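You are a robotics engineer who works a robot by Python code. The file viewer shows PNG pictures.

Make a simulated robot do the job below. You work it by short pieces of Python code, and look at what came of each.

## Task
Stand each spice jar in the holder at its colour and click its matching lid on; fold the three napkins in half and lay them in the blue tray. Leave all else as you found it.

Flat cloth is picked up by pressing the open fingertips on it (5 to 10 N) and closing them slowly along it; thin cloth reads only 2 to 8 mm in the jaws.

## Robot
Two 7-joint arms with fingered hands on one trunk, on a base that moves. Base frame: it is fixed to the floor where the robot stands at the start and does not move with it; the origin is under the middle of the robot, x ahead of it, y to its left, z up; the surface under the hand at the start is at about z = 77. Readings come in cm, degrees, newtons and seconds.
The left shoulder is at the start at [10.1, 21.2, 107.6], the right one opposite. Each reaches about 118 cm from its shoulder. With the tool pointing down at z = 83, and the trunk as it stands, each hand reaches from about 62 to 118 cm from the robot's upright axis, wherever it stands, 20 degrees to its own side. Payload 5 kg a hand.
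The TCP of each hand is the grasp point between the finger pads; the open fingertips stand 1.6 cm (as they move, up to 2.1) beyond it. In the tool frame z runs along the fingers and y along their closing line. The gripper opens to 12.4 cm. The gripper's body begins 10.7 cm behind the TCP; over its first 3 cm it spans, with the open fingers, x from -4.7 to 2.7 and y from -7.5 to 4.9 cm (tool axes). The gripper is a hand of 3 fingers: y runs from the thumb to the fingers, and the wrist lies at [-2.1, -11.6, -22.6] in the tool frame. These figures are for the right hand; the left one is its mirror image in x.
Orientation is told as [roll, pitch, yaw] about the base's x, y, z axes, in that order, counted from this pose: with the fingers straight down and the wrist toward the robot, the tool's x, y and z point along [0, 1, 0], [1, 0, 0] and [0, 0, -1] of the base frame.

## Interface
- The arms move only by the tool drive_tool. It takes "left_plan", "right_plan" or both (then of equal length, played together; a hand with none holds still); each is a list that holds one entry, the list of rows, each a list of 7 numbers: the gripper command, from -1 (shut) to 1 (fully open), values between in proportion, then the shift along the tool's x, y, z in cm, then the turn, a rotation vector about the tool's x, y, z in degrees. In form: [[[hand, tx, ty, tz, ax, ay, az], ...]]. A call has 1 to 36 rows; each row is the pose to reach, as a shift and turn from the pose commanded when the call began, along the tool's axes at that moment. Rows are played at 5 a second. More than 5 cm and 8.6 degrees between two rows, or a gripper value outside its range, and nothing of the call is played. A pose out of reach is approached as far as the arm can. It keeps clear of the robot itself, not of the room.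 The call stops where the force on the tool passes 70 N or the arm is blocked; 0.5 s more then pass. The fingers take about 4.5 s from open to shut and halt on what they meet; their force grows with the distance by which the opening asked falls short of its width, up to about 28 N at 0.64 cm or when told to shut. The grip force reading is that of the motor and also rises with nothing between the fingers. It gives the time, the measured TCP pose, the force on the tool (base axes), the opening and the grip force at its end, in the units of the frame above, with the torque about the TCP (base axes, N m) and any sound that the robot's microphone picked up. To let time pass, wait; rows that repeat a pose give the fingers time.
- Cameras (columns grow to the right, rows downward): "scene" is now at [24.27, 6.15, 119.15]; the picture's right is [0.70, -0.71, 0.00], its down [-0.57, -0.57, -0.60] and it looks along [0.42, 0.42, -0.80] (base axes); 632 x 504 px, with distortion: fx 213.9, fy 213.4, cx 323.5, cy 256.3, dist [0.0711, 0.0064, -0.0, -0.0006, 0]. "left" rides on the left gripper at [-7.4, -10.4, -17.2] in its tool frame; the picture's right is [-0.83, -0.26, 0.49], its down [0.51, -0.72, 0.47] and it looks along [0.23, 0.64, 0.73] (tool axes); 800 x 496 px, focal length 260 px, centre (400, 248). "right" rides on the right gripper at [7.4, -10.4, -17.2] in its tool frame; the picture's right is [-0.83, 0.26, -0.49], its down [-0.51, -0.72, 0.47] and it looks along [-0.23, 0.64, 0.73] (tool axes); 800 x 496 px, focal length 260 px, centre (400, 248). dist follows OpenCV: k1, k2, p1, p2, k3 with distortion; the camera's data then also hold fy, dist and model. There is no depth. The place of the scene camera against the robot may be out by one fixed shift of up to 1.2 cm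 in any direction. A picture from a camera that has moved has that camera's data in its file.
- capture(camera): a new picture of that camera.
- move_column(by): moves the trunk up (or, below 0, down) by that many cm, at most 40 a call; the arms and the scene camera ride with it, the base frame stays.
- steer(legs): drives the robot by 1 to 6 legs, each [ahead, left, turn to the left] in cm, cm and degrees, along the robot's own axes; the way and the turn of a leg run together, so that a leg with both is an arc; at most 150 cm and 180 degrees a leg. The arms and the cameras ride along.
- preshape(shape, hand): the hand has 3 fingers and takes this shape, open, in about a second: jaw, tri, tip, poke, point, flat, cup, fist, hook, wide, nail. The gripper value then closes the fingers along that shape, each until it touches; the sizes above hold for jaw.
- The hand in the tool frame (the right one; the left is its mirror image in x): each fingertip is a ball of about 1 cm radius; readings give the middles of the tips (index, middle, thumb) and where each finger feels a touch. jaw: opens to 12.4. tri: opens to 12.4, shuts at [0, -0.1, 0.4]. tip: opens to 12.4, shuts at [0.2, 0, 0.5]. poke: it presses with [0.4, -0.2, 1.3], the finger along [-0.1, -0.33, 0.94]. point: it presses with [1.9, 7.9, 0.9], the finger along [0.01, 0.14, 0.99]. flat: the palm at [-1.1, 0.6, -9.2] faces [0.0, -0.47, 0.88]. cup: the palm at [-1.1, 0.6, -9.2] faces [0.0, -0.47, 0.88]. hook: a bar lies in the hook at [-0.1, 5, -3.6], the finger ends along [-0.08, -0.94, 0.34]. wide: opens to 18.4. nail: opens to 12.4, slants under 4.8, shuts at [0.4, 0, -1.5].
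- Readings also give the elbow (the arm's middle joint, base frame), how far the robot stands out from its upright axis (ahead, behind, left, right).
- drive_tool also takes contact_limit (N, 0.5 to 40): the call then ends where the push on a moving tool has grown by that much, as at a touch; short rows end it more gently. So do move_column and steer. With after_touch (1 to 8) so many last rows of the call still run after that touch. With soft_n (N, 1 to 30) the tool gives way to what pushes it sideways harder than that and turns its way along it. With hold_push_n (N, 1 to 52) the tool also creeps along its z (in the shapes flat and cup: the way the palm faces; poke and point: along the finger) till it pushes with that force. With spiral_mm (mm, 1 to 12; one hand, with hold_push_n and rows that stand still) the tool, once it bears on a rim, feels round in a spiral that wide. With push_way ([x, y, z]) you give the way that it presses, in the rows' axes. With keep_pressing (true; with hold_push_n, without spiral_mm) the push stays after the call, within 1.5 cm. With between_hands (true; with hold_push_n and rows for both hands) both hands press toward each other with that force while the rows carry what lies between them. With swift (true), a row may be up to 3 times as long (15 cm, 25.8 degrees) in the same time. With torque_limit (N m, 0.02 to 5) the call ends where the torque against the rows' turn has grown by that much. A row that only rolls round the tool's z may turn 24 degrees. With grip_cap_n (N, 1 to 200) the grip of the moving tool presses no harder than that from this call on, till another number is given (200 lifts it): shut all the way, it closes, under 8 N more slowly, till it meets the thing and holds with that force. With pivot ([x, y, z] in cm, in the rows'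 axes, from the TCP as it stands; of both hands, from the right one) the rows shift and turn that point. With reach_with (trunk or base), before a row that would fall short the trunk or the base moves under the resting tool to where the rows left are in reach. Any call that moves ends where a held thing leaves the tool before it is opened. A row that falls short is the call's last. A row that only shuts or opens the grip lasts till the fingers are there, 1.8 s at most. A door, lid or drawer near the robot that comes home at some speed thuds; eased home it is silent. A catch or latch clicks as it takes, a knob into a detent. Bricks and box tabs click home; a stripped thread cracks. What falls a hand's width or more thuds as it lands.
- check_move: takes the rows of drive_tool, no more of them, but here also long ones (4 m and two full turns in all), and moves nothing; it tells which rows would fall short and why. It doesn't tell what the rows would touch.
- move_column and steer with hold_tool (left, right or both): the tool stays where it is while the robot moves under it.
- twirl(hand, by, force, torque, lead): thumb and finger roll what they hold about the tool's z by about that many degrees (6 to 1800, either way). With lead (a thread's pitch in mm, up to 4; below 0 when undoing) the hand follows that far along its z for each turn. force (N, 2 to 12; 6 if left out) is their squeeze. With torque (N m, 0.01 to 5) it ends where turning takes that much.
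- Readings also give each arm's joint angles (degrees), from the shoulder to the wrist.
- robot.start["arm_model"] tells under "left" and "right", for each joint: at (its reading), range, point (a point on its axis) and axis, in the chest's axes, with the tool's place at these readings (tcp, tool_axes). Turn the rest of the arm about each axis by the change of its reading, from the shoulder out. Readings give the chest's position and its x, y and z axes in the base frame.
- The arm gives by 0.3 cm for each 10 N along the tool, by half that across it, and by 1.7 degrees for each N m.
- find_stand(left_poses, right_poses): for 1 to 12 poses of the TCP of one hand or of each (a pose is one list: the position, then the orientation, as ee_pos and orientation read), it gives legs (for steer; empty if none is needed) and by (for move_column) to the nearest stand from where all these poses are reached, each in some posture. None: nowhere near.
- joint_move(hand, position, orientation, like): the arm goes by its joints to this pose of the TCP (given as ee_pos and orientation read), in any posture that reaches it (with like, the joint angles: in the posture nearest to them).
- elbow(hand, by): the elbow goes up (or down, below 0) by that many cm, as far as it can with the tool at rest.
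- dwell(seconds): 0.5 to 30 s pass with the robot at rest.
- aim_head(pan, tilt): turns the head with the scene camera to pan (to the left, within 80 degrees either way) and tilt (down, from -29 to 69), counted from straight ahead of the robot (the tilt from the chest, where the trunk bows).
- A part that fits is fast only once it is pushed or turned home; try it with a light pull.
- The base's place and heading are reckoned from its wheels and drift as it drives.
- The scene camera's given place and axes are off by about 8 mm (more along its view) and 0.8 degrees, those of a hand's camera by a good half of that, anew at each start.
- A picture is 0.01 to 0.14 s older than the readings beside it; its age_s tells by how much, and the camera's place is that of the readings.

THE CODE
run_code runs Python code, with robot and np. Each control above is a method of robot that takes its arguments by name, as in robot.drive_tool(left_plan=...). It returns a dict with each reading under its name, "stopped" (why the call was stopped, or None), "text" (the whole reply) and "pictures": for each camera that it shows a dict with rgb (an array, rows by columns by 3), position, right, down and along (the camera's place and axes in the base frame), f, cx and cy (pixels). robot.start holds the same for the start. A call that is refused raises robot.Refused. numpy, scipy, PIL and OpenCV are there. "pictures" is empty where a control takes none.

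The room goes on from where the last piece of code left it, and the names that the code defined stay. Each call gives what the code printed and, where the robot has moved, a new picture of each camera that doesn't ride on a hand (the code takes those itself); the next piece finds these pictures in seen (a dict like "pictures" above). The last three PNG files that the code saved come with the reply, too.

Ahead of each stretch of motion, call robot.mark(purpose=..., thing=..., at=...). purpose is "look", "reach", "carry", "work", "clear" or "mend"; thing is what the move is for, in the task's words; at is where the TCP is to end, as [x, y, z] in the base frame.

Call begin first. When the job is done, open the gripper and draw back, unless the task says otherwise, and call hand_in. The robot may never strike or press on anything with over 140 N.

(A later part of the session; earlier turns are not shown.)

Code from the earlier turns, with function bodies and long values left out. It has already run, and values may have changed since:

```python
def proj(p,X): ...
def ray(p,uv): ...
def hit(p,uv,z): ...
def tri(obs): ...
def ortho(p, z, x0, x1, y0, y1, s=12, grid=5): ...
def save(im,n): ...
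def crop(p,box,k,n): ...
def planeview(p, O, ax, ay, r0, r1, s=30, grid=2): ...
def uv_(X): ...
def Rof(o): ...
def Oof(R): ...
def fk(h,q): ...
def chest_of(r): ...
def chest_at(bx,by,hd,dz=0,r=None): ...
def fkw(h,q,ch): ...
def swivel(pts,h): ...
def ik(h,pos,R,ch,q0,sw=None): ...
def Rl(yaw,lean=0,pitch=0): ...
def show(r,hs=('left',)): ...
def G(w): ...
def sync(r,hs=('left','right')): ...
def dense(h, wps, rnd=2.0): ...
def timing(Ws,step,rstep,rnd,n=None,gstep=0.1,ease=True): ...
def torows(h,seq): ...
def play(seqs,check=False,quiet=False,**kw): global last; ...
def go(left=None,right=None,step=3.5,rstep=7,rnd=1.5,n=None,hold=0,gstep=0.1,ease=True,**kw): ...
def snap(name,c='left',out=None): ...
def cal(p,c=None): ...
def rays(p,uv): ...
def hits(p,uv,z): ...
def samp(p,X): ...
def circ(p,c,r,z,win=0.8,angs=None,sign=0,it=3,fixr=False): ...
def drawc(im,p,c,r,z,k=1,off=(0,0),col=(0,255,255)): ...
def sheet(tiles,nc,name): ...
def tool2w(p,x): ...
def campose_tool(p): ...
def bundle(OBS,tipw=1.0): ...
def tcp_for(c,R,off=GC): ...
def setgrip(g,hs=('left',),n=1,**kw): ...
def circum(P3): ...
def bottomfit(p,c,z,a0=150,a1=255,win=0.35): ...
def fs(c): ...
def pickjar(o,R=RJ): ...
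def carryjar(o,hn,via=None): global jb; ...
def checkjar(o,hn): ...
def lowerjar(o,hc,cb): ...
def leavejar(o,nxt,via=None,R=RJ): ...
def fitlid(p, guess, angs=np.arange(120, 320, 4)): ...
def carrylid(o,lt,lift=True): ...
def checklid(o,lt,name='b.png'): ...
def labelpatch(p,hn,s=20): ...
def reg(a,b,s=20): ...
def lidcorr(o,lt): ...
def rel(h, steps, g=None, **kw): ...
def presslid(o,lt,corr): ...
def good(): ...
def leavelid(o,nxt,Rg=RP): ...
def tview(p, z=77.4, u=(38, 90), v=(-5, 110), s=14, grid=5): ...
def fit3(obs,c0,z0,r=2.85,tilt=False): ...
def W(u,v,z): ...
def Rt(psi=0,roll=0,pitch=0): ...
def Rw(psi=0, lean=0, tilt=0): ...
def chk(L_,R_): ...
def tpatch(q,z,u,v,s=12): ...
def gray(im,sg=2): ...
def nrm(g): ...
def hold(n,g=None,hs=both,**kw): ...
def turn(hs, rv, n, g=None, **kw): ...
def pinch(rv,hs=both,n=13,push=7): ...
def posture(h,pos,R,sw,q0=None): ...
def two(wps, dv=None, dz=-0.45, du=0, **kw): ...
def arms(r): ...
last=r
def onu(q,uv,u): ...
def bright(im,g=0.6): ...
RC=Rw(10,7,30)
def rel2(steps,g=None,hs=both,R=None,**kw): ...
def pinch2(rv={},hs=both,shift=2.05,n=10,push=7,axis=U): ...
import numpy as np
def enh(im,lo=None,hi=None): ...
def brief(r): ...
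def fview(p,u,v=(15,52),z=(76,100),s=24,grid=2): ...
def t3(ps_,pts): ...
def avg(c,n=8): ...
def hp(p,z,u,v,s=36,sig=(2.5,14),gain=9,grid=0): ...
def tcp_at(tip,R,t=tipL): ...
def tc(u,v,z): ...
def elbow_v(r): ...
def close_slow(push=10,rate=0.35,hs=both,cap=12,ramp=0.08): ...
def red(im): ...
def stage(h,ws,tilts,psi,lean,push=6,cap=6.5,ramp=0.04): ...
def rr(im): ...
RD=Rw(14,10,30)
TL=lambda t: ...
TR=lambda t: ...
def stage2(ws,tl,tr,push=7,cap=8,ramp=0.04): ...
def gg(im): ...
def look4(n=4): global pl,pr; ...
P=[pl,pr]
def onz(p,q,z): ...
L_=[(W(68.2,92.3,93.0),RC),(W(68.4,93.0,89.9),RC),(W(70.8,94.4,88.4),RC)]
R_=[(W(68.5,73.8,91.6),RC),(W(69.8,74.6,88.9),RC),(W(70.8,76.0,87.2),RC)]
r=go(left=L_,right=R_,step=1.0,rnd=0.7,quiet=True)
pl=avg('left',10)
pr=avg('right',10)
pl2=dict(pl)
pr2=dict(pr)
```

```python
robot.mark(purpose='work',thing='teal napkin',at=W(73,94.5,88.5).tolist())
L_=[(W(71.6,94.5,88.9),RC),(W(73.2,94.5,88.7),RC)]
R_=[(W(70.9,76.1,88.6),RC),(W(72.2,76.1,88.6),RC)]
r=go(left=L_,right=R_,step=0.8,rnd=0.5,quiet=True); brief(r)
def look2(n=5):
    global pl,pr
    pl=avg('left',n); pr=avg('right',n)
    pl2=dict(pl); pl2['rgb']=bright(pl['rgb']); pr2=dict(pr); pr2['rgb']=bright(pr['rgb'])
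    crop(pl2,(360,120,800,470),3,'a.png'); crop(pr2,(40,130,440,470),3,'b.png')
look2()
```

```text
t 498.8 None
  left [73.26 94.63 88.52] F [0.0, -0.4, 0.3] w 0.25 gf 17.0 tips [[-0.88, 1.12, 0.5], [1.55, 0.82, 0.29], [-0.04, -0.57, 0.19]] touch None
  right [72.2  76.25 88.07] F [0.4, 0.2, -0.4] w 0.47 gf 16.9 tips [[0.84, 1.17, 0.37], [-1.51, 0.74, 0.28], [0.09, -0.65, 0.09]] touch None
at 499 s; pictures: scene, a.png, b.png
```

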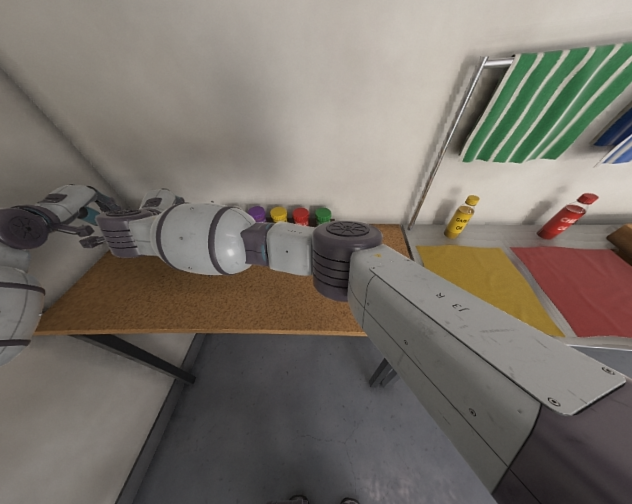

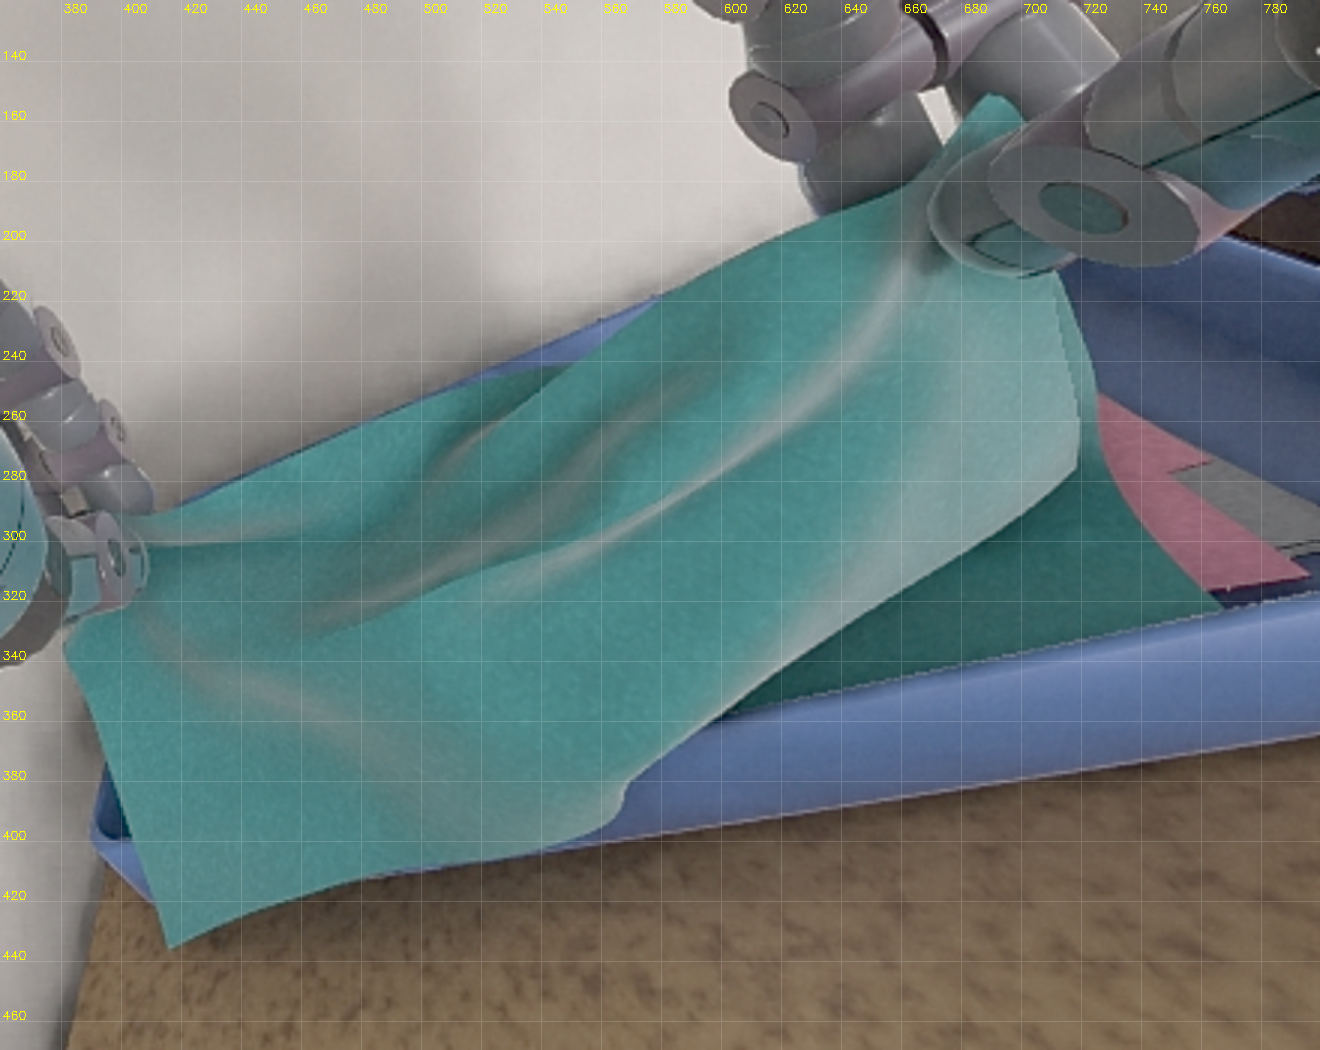

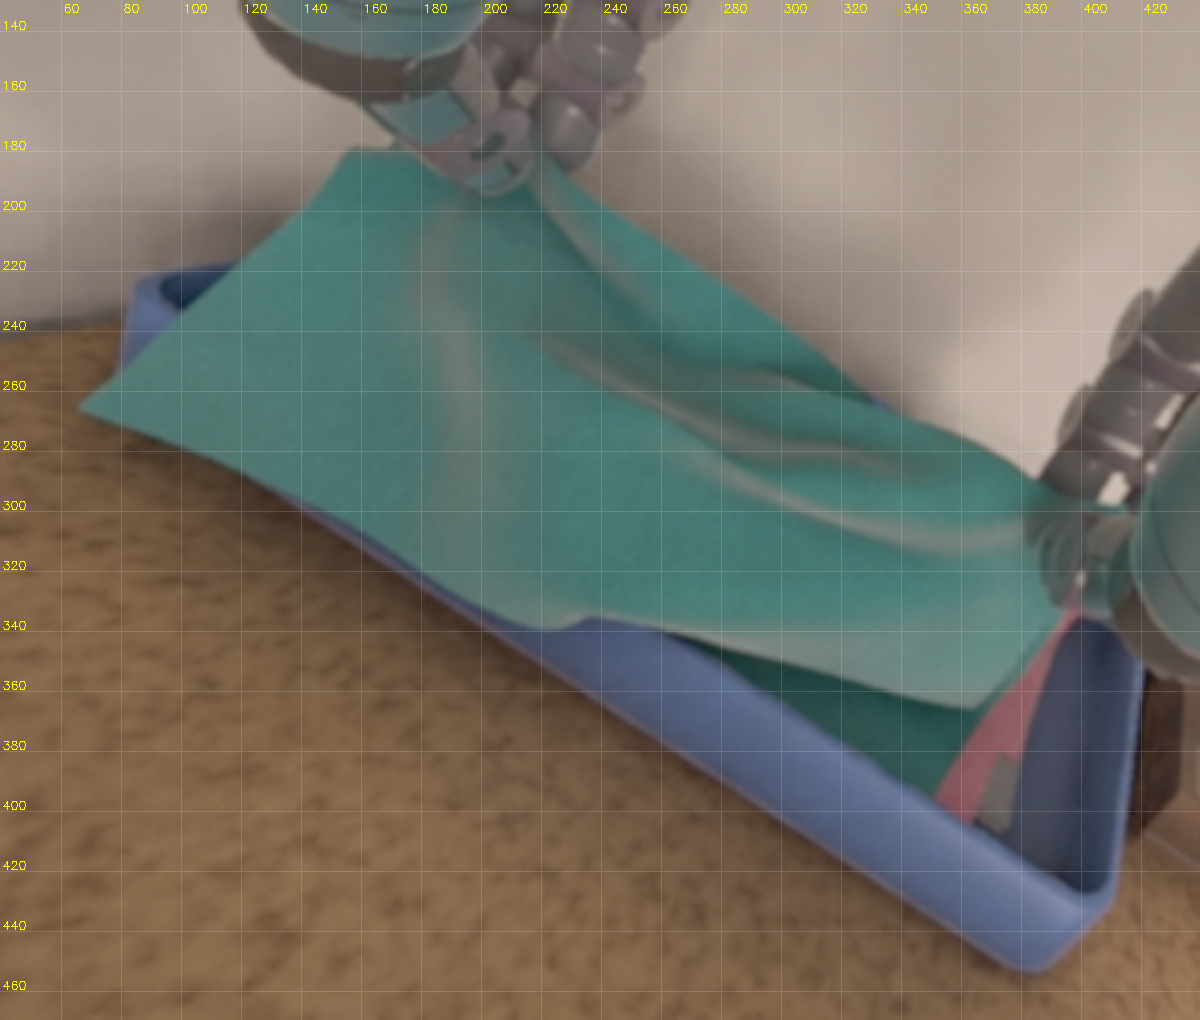

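```python
P=[pl,pr]
print('near-right',t3(P,[(718.5,275),(364,366)]))
print('near-left',t3(P,[(416,436),(65.5,265.5)]))
print('kink mid',t3(P,[(569,380),(235,335)]))
for z in (79,79.5,80):
    print(z,[onz(pl,q,z)[:2].round(1).tolist() for q in [(766,322),(745,303),(730,280),(796,312),(396,395)]],[onz(pr,q,z)[:2].round(1).tolist() for q in [(350,396),(360,376),(97,228)]])
```

```text
near-right (array([73.82, 75.41, 80.7 ]), [0.24, 0.24])
near-left (array([67.76, 97.43, 79.76]), [0.31, 0.31])
kink mid (array([68.2 , 85.28, 82.05]), [0.26, 0.26])
79 [[71.7, 75.1], [73.2, 74.9], [75.1, 74.3], [71.9, 73.8], [72.5, 100.9]] [[71.4, 75.4], [74.0, 75.2], [72.3, 101.7]]
79.5 [[71.3, 75.3], [72.8, 75.1], [74.7, 74.5], [71.5, 74.0], [72.1, 100.5]] [[71.0, 75.5], [73.4, 75.3], [71.9, 101.2]]
80 [[70.9, 75.5], [72.4, 75.4], [74.2, 74.8], [71.1, 74.3], [71.7, 100.0]] [[70.5, 75.6], [72.9, 75.4], [71.4, 100.6]]
at 499 s; pictures: none, as the robot has not moved
```

```python
robot.mark(purpose='work',thing='teal napkin',at=W(70.2,76.2,87.5).tolist())
R15=Rw(8,7,14)
R_=[(W(69.9,76.2,88.5),R15),(W(70.1,76.2,87.7),R15)]
go(right=R_,step=0.8,rnd=0.4,rstep=4,check=True)
r=go(right=R_,step=0.8,rnd=0.4,rstep=4,quiet=True); brief(r); print(r['right_orientation'],r['right_joint angles'])
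look2()
```

```text
every row is in reach
right fingertips at the last pose, as now bent (base frame): [[58.6, 87.2, 87.1], [58.9, 84.9, 86.9], [57.1, 86.0, 86.8]]
t 500.7 None
  left [73.25 94.62 88.5 ] F [-0.1, -0.3, 0.6] w 0.25 gf 17.1 tips [[-0.88, 1.12, 0.5], [1.55, 0.82, 0.29], [-0.04, -0.57, 0.19]] touch None
  right [70.19 76.29 87.17] F [0.6, 0.4, -1.0] w 0.36 gf 16.6 tips [[0.88, 0.98, 0.41], [-1.51, 0.74, 0.28], [0.09, -0.65, 0.09]] touch None
[4.5, -14.7, 17.2] [97.9, -20.8, -86.8, 61.3, 18.4, -72.5, 81.4]
at 501 s; pictures: scene, a.png, b.png
```

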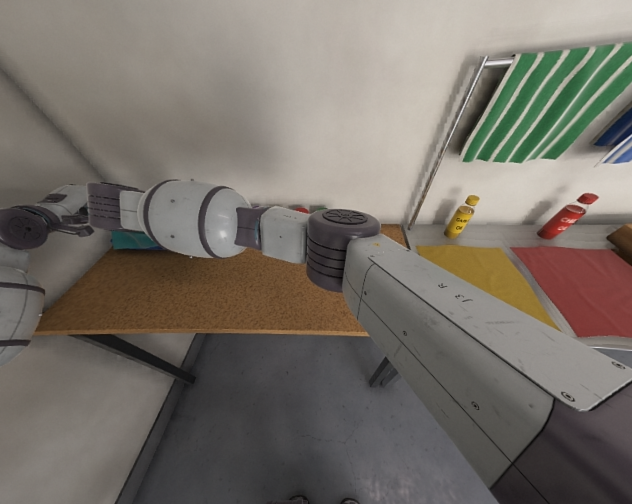

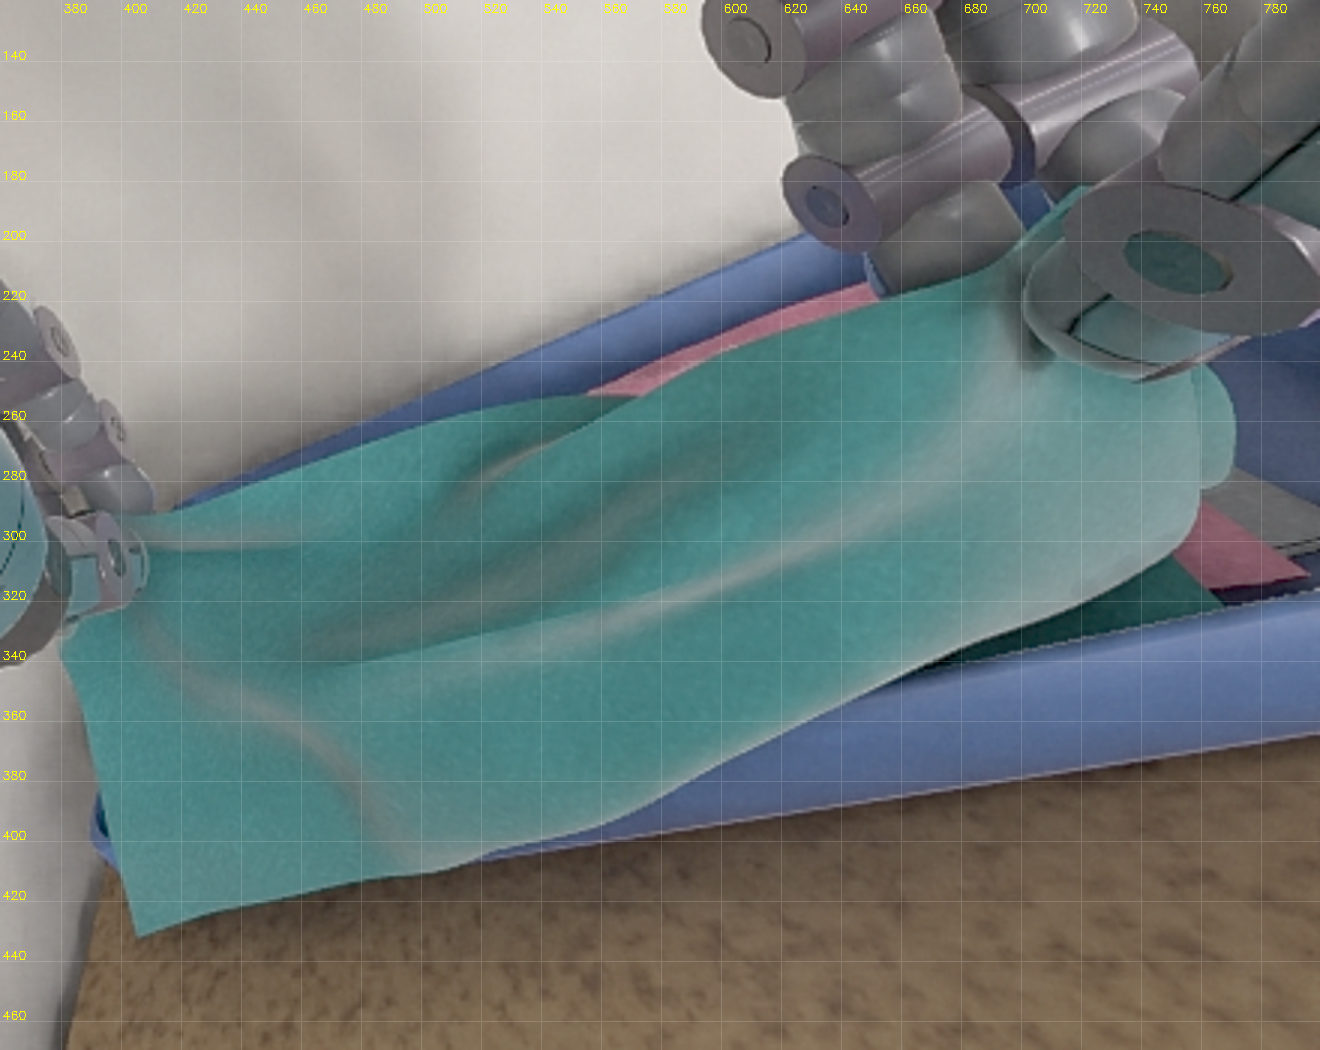

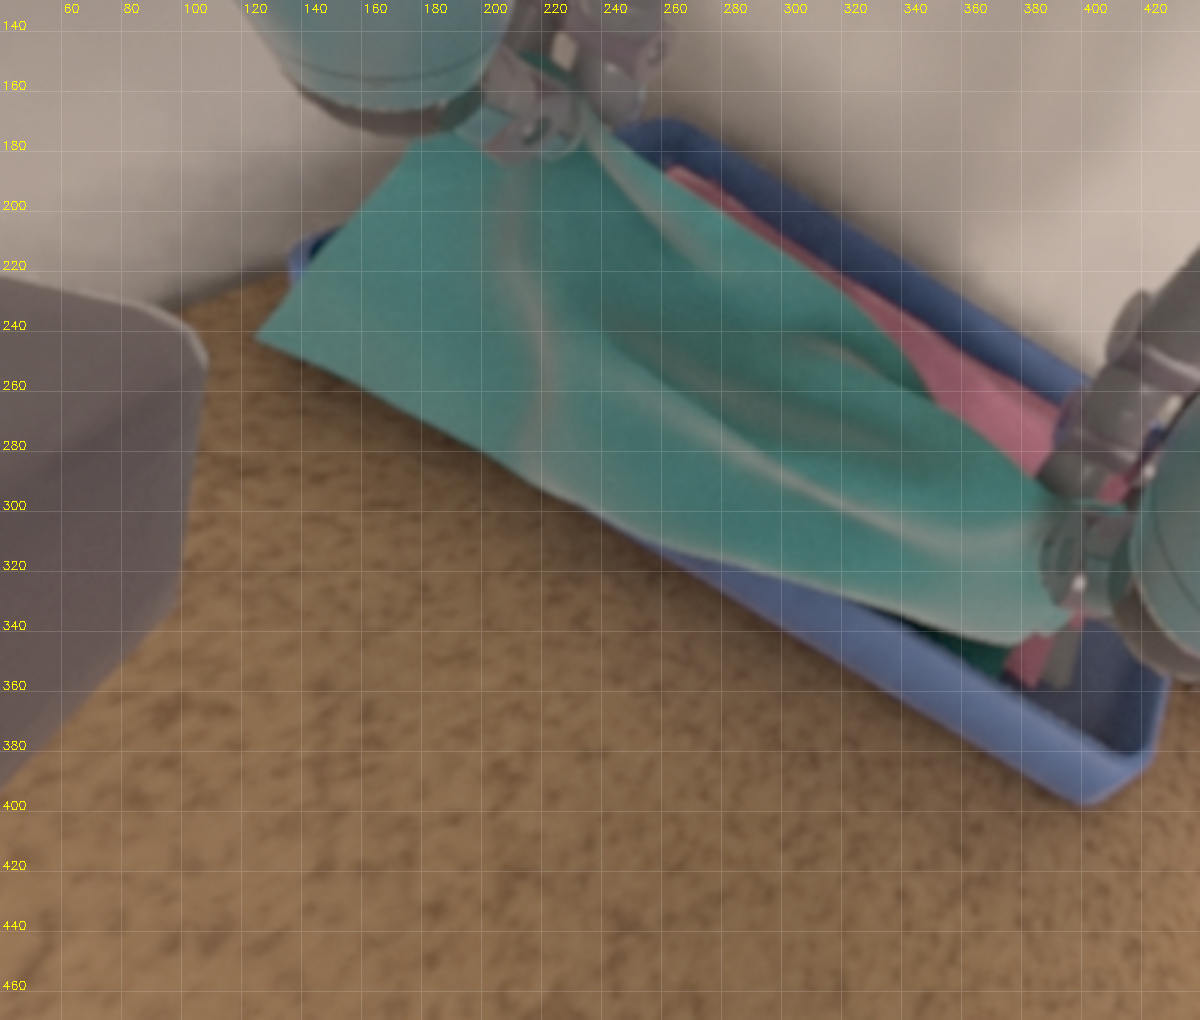

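```python
P=[pl,pr]
for a,b in [((754,300),(378,345)),((759,288),(385,341))]:
    print(t3(P,[a,b]))
for z in (79.3,80,81,82):
    print(z,[onz(pl,q,z)[:2].round(1).tolist() for q in [(759,288),(752,303),(720,320),(680,337)]],[onz(pr,q,z)[:2].round(1).tolist() for q in [(385,341),(376,345),(355,341),(330,332)]])
```

```text
(array([71.07, 75.58, 81.36]), [0.13, 0.13])
(array([71.5 , 75.14, 81.71]), [0.04, 0.04])
79.3 [[73.7, 73.9], [72.8, 74.8], [72.2, 76.6], [71.7, 78.8]] [[73.3, 74.5], [72.3, 75.2], [71.5, 77.4], [70.9, 80.0]]
80 [[73.0, 74.3], [72.2, 75.2], [71.6, 76.9], [71.1, 78.9]] [[72.8, 74.7], [71.8, 75.4], [71.0, 77.5], [70.4, 80.1]]
81 [[72.2, 74.8], [71.4, 75.6], [70.8, 77.2], [70.4, 79.2]] [[72.0, 74.9], [71.1, 75.6], [70.3, 77.7], [69.8, 80.1]]
82 [[71.3, 75.3], [70.6, 76.1], [70.0, 77.6], [69.6, 79.4]] [[71.2, 75.2], [70.4, 75.9], [69.6, 77.8], [69.1, 80.1]]
at 501 s; pictures: none, as the robot has not moved
```

```python
robot.mark(purpose='carry',thing='teal napkin',at=W(80.6,94.7,82.6).tolist())
R_=[(W(69.7,76.3,87.0),R15),(W(71.9,76.3,87.1),Rw(8,7,16)),(W(74.0,76.3,86.3),Rw(9,7,21)),(W(76.0,76.3,84.5),Rw(10,7,26)),(W(77.3,76.3,82.7),RC),(W(77.9,76.3,81.6),RC)]
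L_=[(W(73.3,94.6,88.4),RC),(W(74.8,94.6,87.9),RC),(W(76.7,94.7,86.8),RC),(W(78.6,94.7,85.1),RC),(W(79.9,94.7,83.6),RC),(W(80.6,94.7,82.7),RC)]
r=go(left=L_,right=R_,step=1.0,rnd=0.3,rstep=4,quiet=True); brief(r); arms(r)
look2()
save(np.hstack([bright(tview(pl,z=79.3,u=(66,90),v=(67,102),s=22)),bright(tview(pr,z=79.3,u=(66,90),v=(67,102),s=22))]),'c.png')
```

```text
t 503.8 None
  left [80.51 94.8  82.78] F [0.0, -0.2, 0.4] w 0.25 gf 16.8 tips [[-0.88, 1.12, 0.5], [1.55, 0.82, 0.29], [-0.04, -0.57, 0.19]] touch None
  right [77.43 76.32 81.94] F [0.7, 0.4, -0.2] w 0.07 gf 17.1 tips [[0.84, 1.11, 0.53], [-1.5, 0.74, 0.34], [0.01, -0.72, 0.21]] touch None
left tcp [80.51 94.8  82.78] swivel 35 elbow [17. 80. 88.] bulge [43. 88. 92.] wrist [59. 92. 96.]
right tcp [77.43 76.32 81.94] swivel 71 elbow [ 41.  29. 103.] bulge [52. 53. 98.] wrist [57. 69. 95.]
at 504 s; pictures: scene, a.png, b.png, c.png
```

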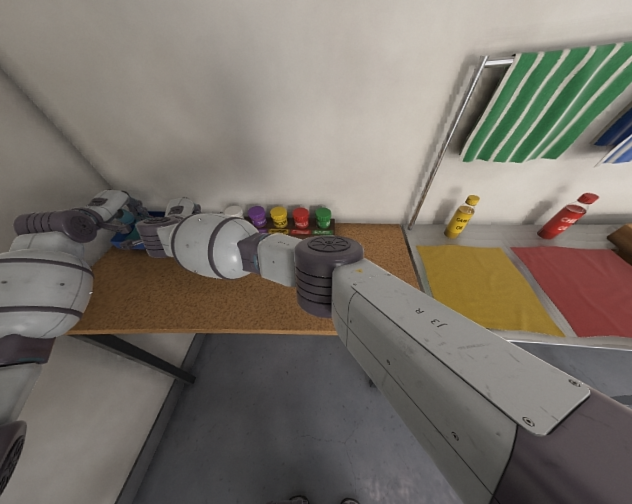

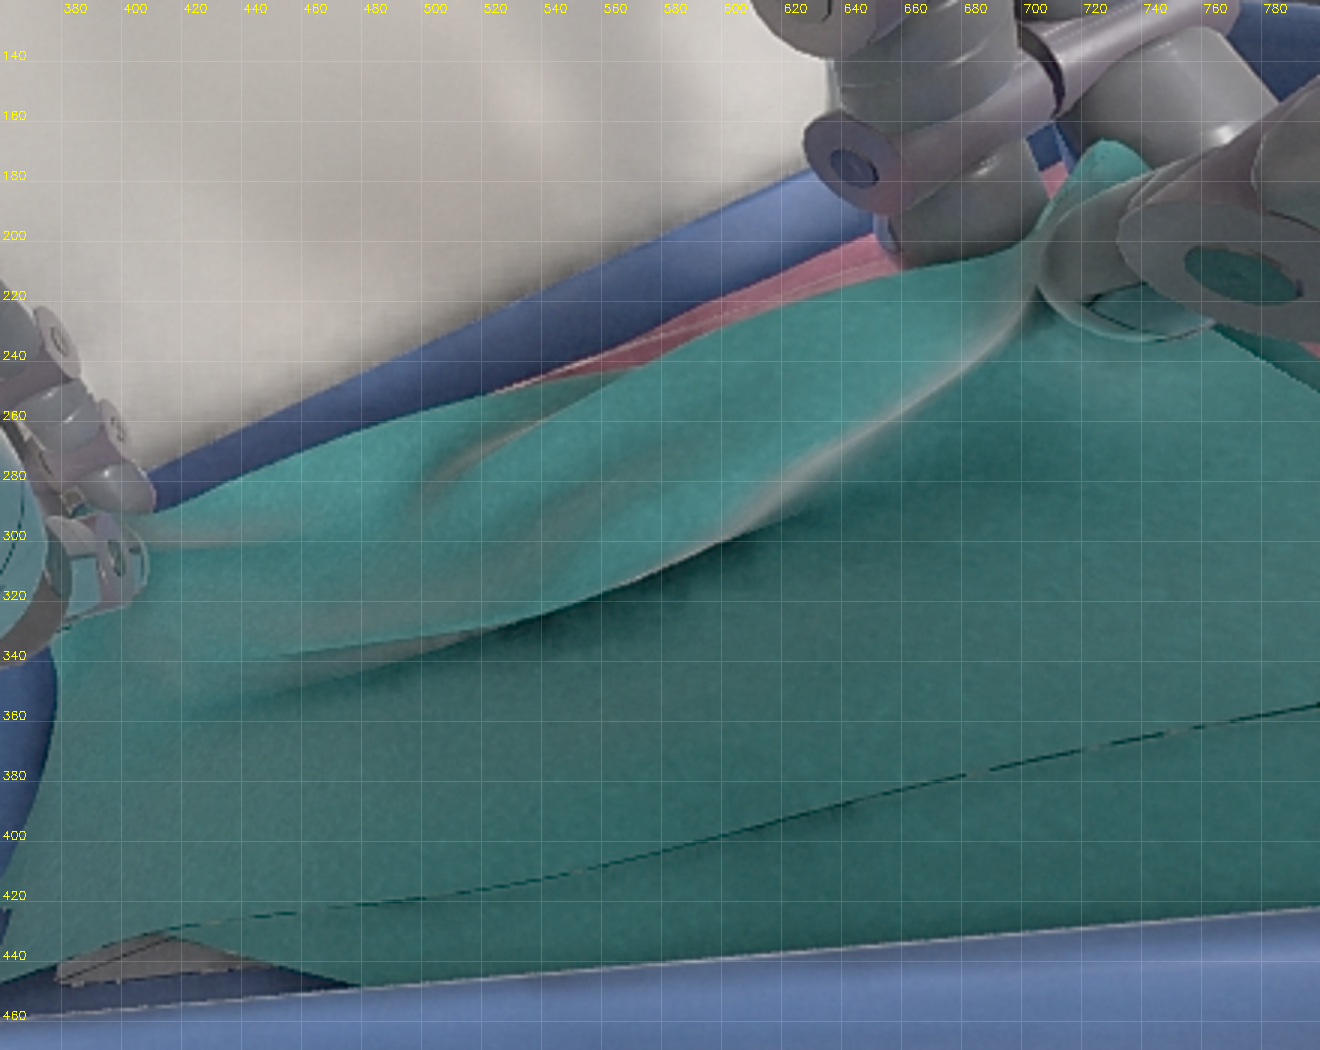

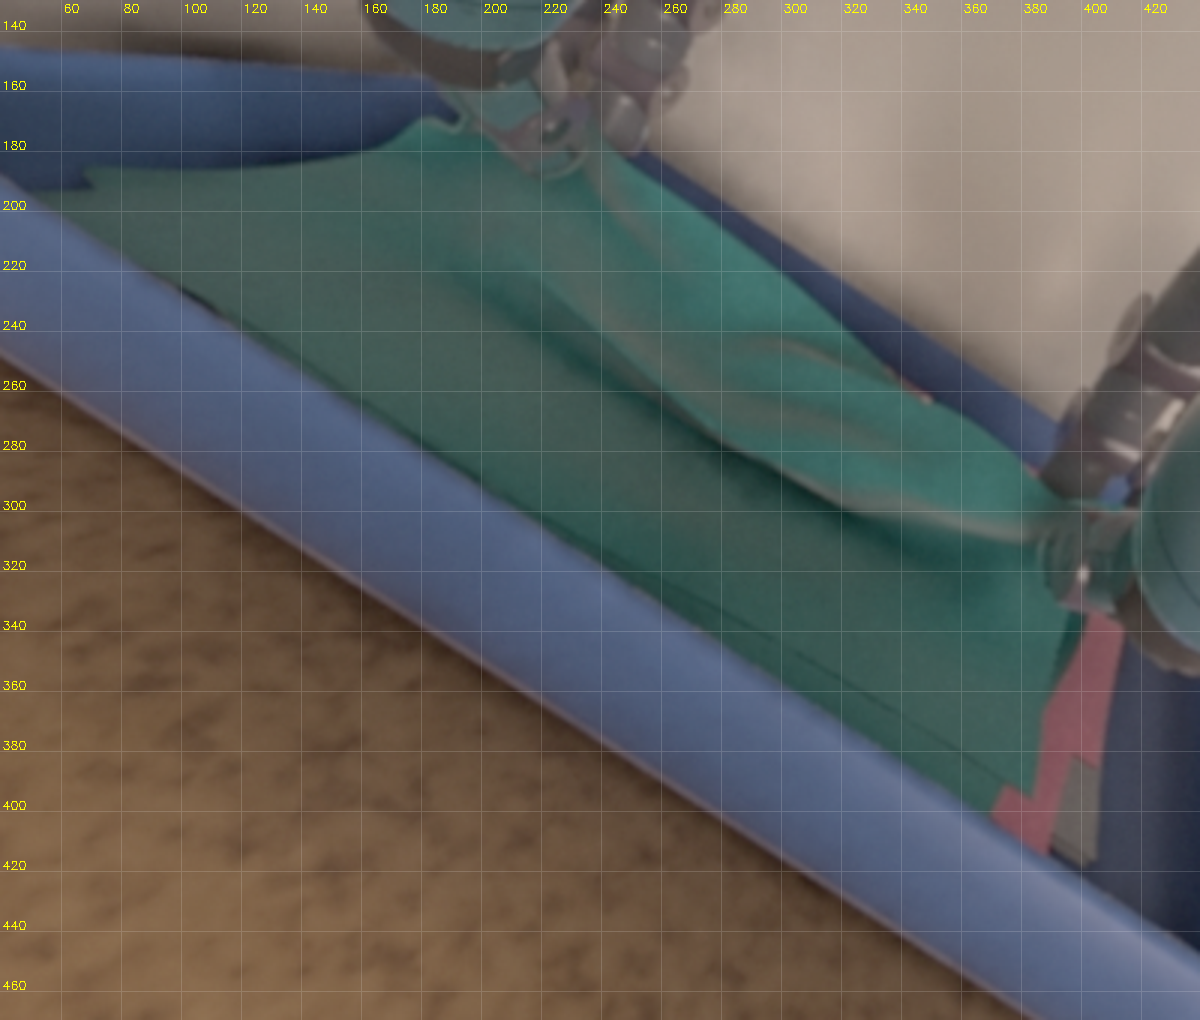

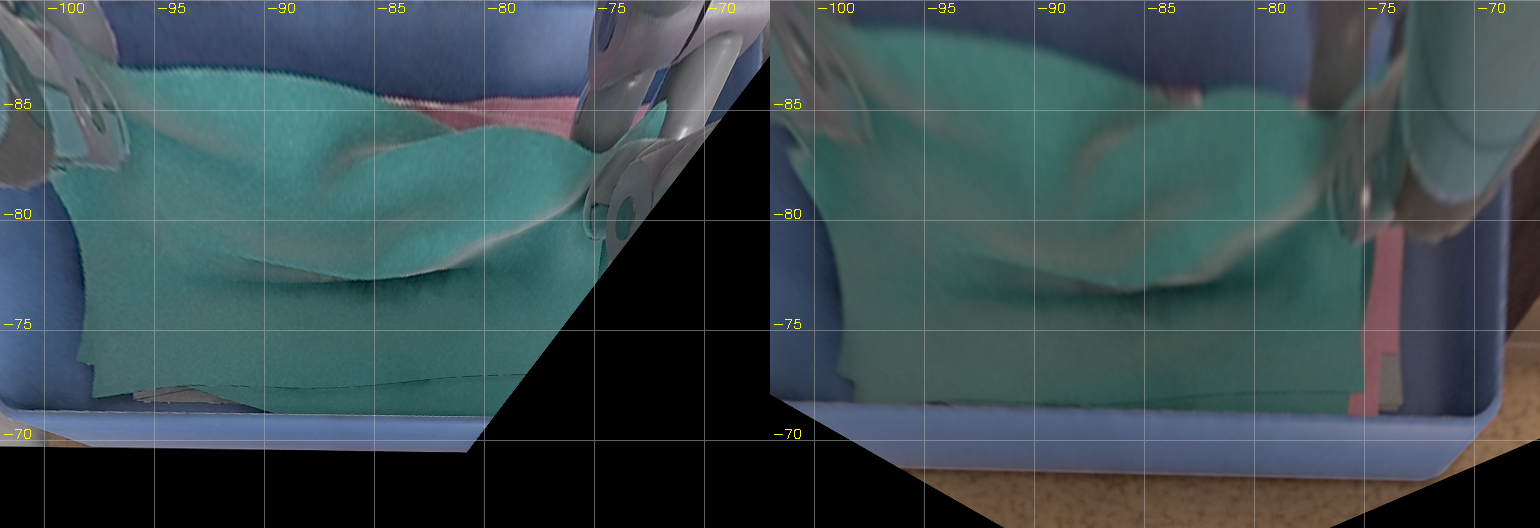

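```python
robot.mark(purpose='clear',thing='teal napkin',at=W(76,92,89.5).tolist())
r=go(left=[(W(81.3,94.6,83.1),RC,G(2.8))],right=[(W(79.0,76.3,82.0),RC,G(2.8))],step=0.5,gstep=0.09,quiet=True); brief(r)
look2(3)
save(np.hstack([bright(tview(pl,z=79.3,u=(66,90),v=(67,102),s=22)),bright(tview(pr,z=79.3,u=(66,90),v=(67,102),s=22))]),'c.png')
```

```text
t 505.1 None
  left [80.91 94.81 82.99] F [0.0, -0.4, 0.0] w 1.69 gf 0.0 tips [[-0.74, 1.72, 0.52], [1.67, 1.7, 0.46], [0.02, -1.87, 0.43]] touch None
  right [77.89 76.19 82.07] F [0.7, 0.2, -0.7] w 1.69 gf 0.1 tips [[0.85, 1.82, 0.58], [-1.52, 1.77, 0.46], [-0.02, -1.88, 0.31]] touch None
at 505 s; pictures: scene, a.png, b.png, c.png
```

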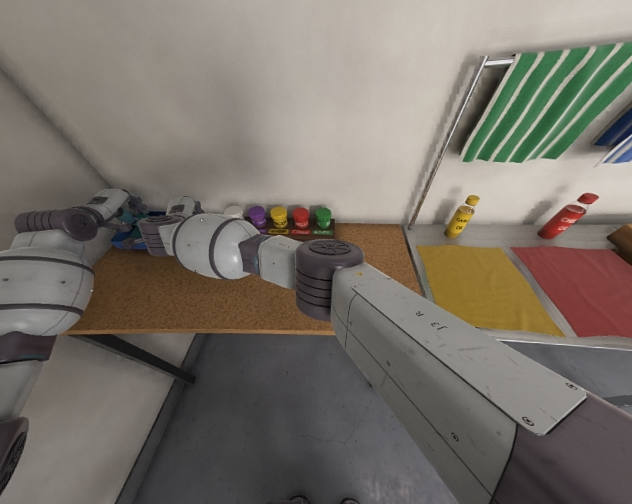

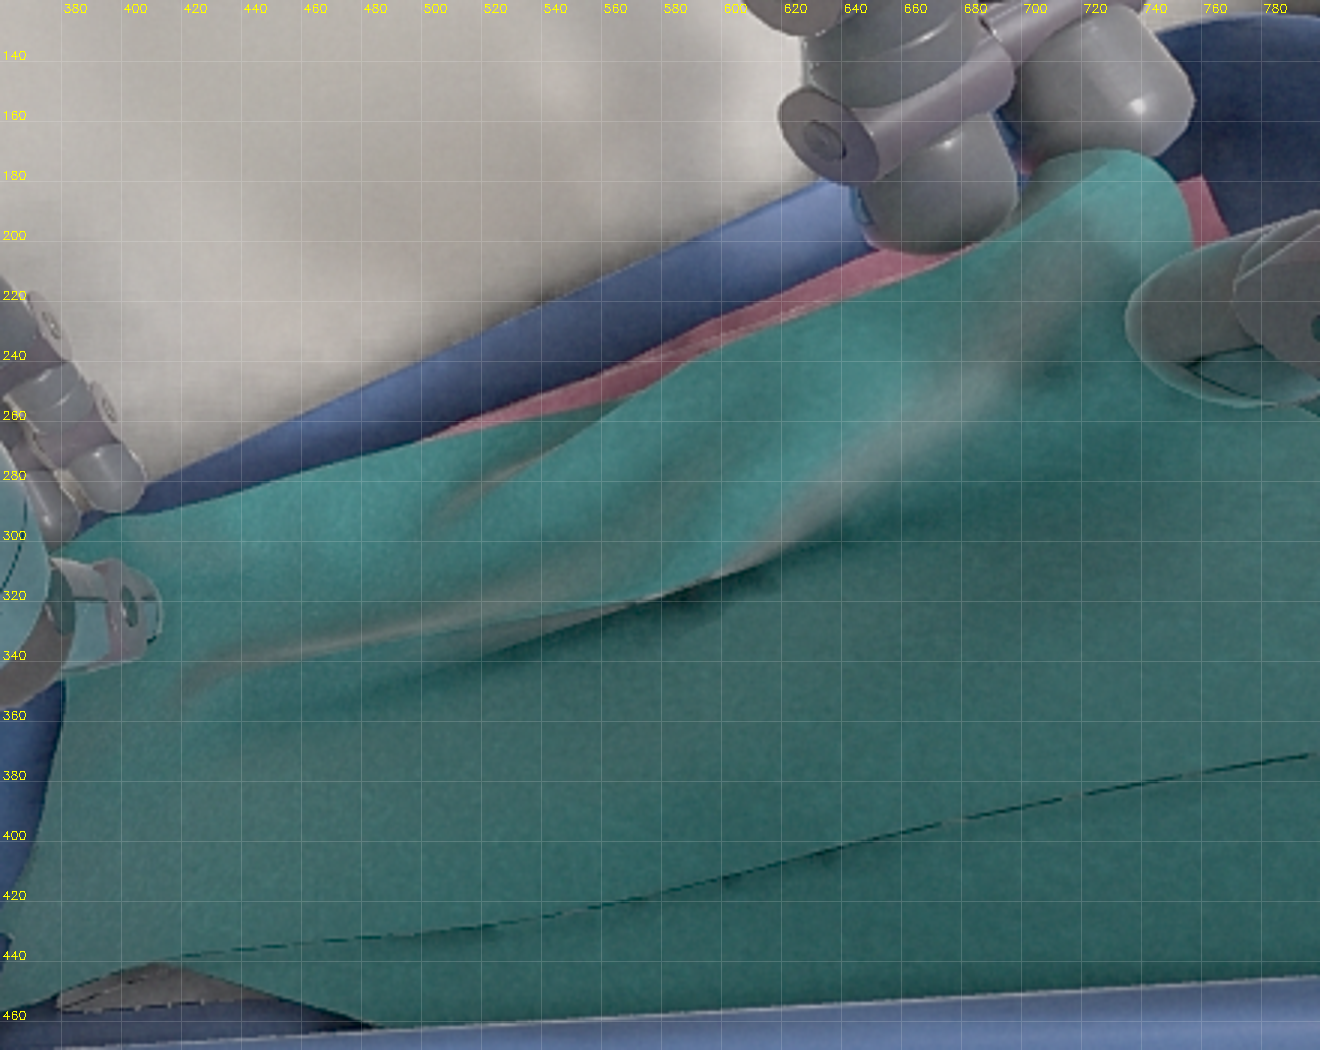

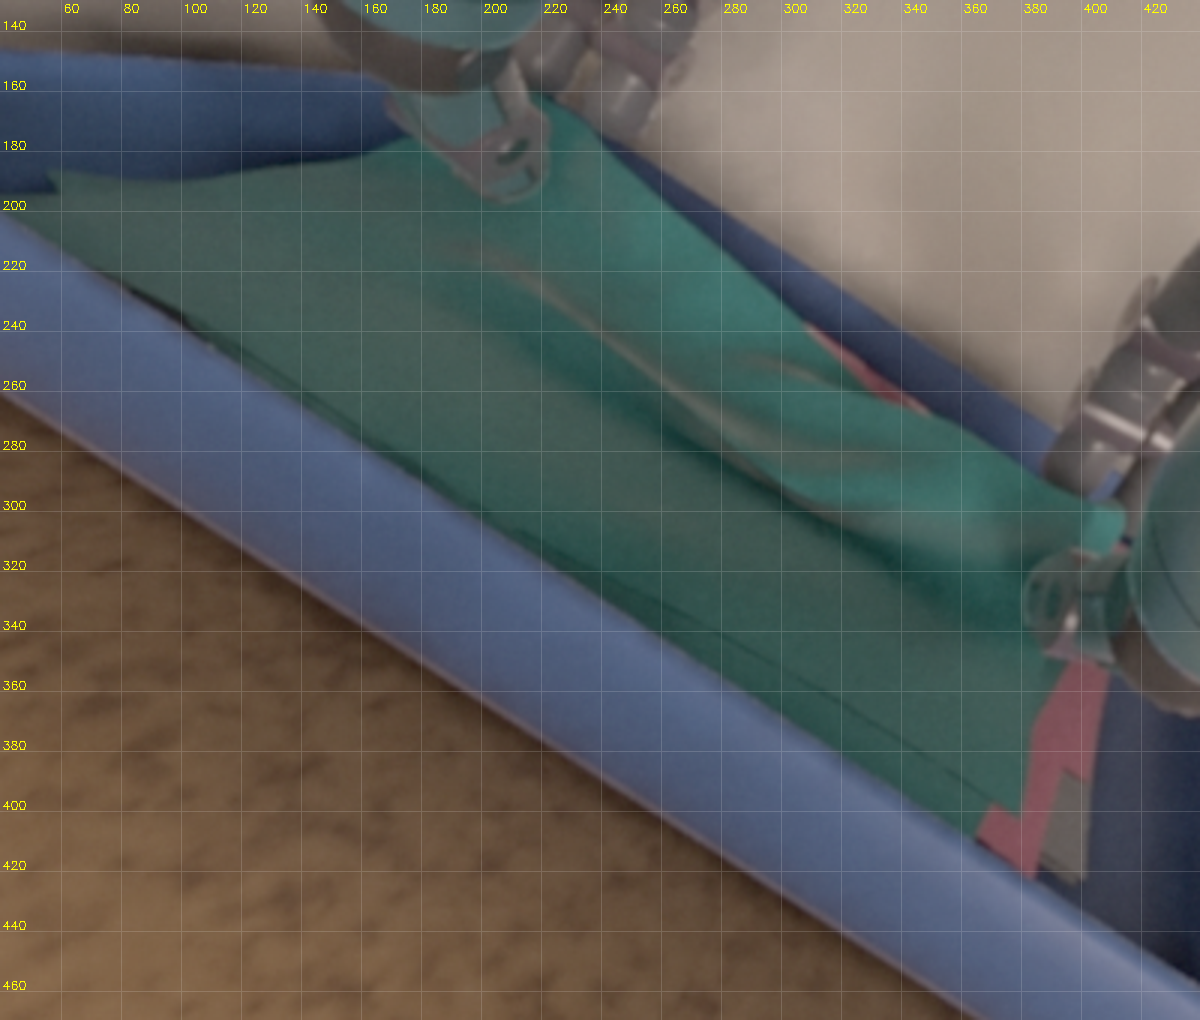

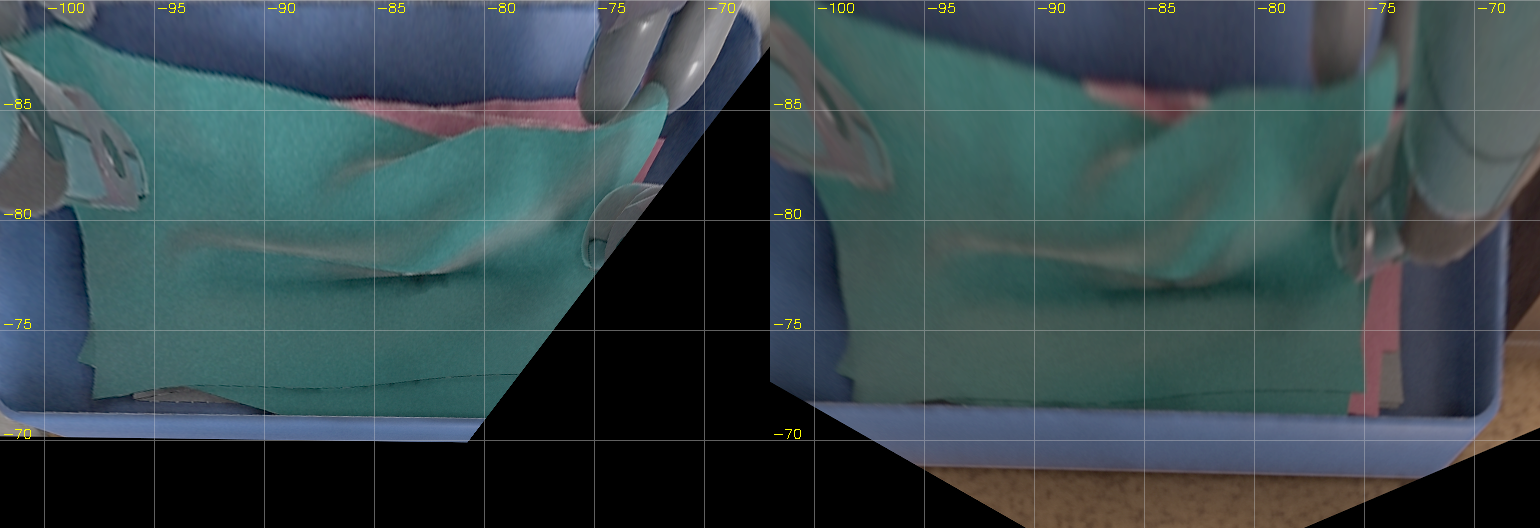

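```python
print(last['text'][-400:], last['right_joint angles'])
L_=[(W(81.9,94.4,83.1),RC,G(3.0))]; R_=[(W(80.6,75.8,82.3),RD,G(3.0))]
c=go(left=L_,right=R_,step=0.6,gstep=0.09,check=True)
```

```text
oints allow a turn about the tool's z of: [170.0, -20.0]
right joints allow a turn about the tool's z of: [0.0, -60.0]
trunk travel left (down, up): [-41.8, 14.6]
robot x, y, heading: [-8.94, 27.59, 7.8]
stands out: [88.0, 26.0, 72.0, 30.0]
chest position: [-3.19, 28.29, 123.23]
chest axes: [[0.8712, 0.1184, -0.4765], [-0.1346, 0.9909, 0.0001], [0.4722, 0.0641, 0.8792]]
head pan, tilt: [2.0, 50.0] [91.3, -23.5, -88.7, 47.7, -5.3, -58.5, 86.2]
every row is in reach
left fingertips at the last pose, as now bent (base frame): [[68.3, 105.7, 83.4], [67.4, 107.9, 83.5], [64.9, 105.3, 81.7]]
right fingertips at the last pose, as now bent (base frame): [[69.5, 88.6, 82.8], [70.5, 86.5, 82.7], [66.9, 86.5, 81.0]]
at 505 s; pictures: scene
```

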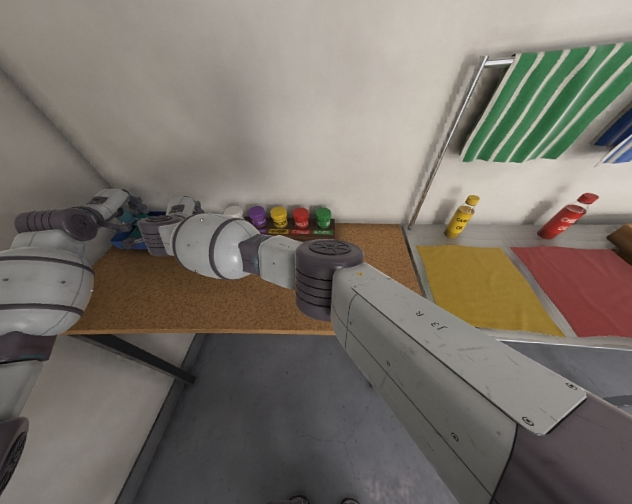

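```python
robot.mark(purpose='work',thing='teal napkin',at=W(81.9,94.4,83.1).tolist())
r=go(left=L_,right=R_,step=0.6,gstep=0.09,quiet=True); brief(r); print(r['right_joint angles'])
look2(3)
save(np.hstack([bright(tview(pl,z=79.3,u=(66,90),v=(67,102),s=22)),bright(tview(pr,z=79.3,u=(66,90),v=(67,102),s=22))]),'c.png')
```

```text
t 506.8 None
  left [81.47 94.62 83.  ] F [-0.2, -0.4, 0.5] w 2.92 gf 0.0 tips [[-0.84, 2.43, 0.44], [1.65, 2.38, 0.51], [0.01, -2.46, 0.27]] touch None
  right [80.71 75.75 82.23] F [0.4, 0.3, -1.0] w 2.95 gf 0.1 tips [[0.82, 2.35, 0.57], [-1.47, 2.34, 0.45], [-0.07, -2.5, 0.25]] touch None
[92.3, -22.2, -87.8, 45.3, -4.4, -50.3, 83.9]
at 507 s; pictures: scene, a.png, b.png, c.png
```

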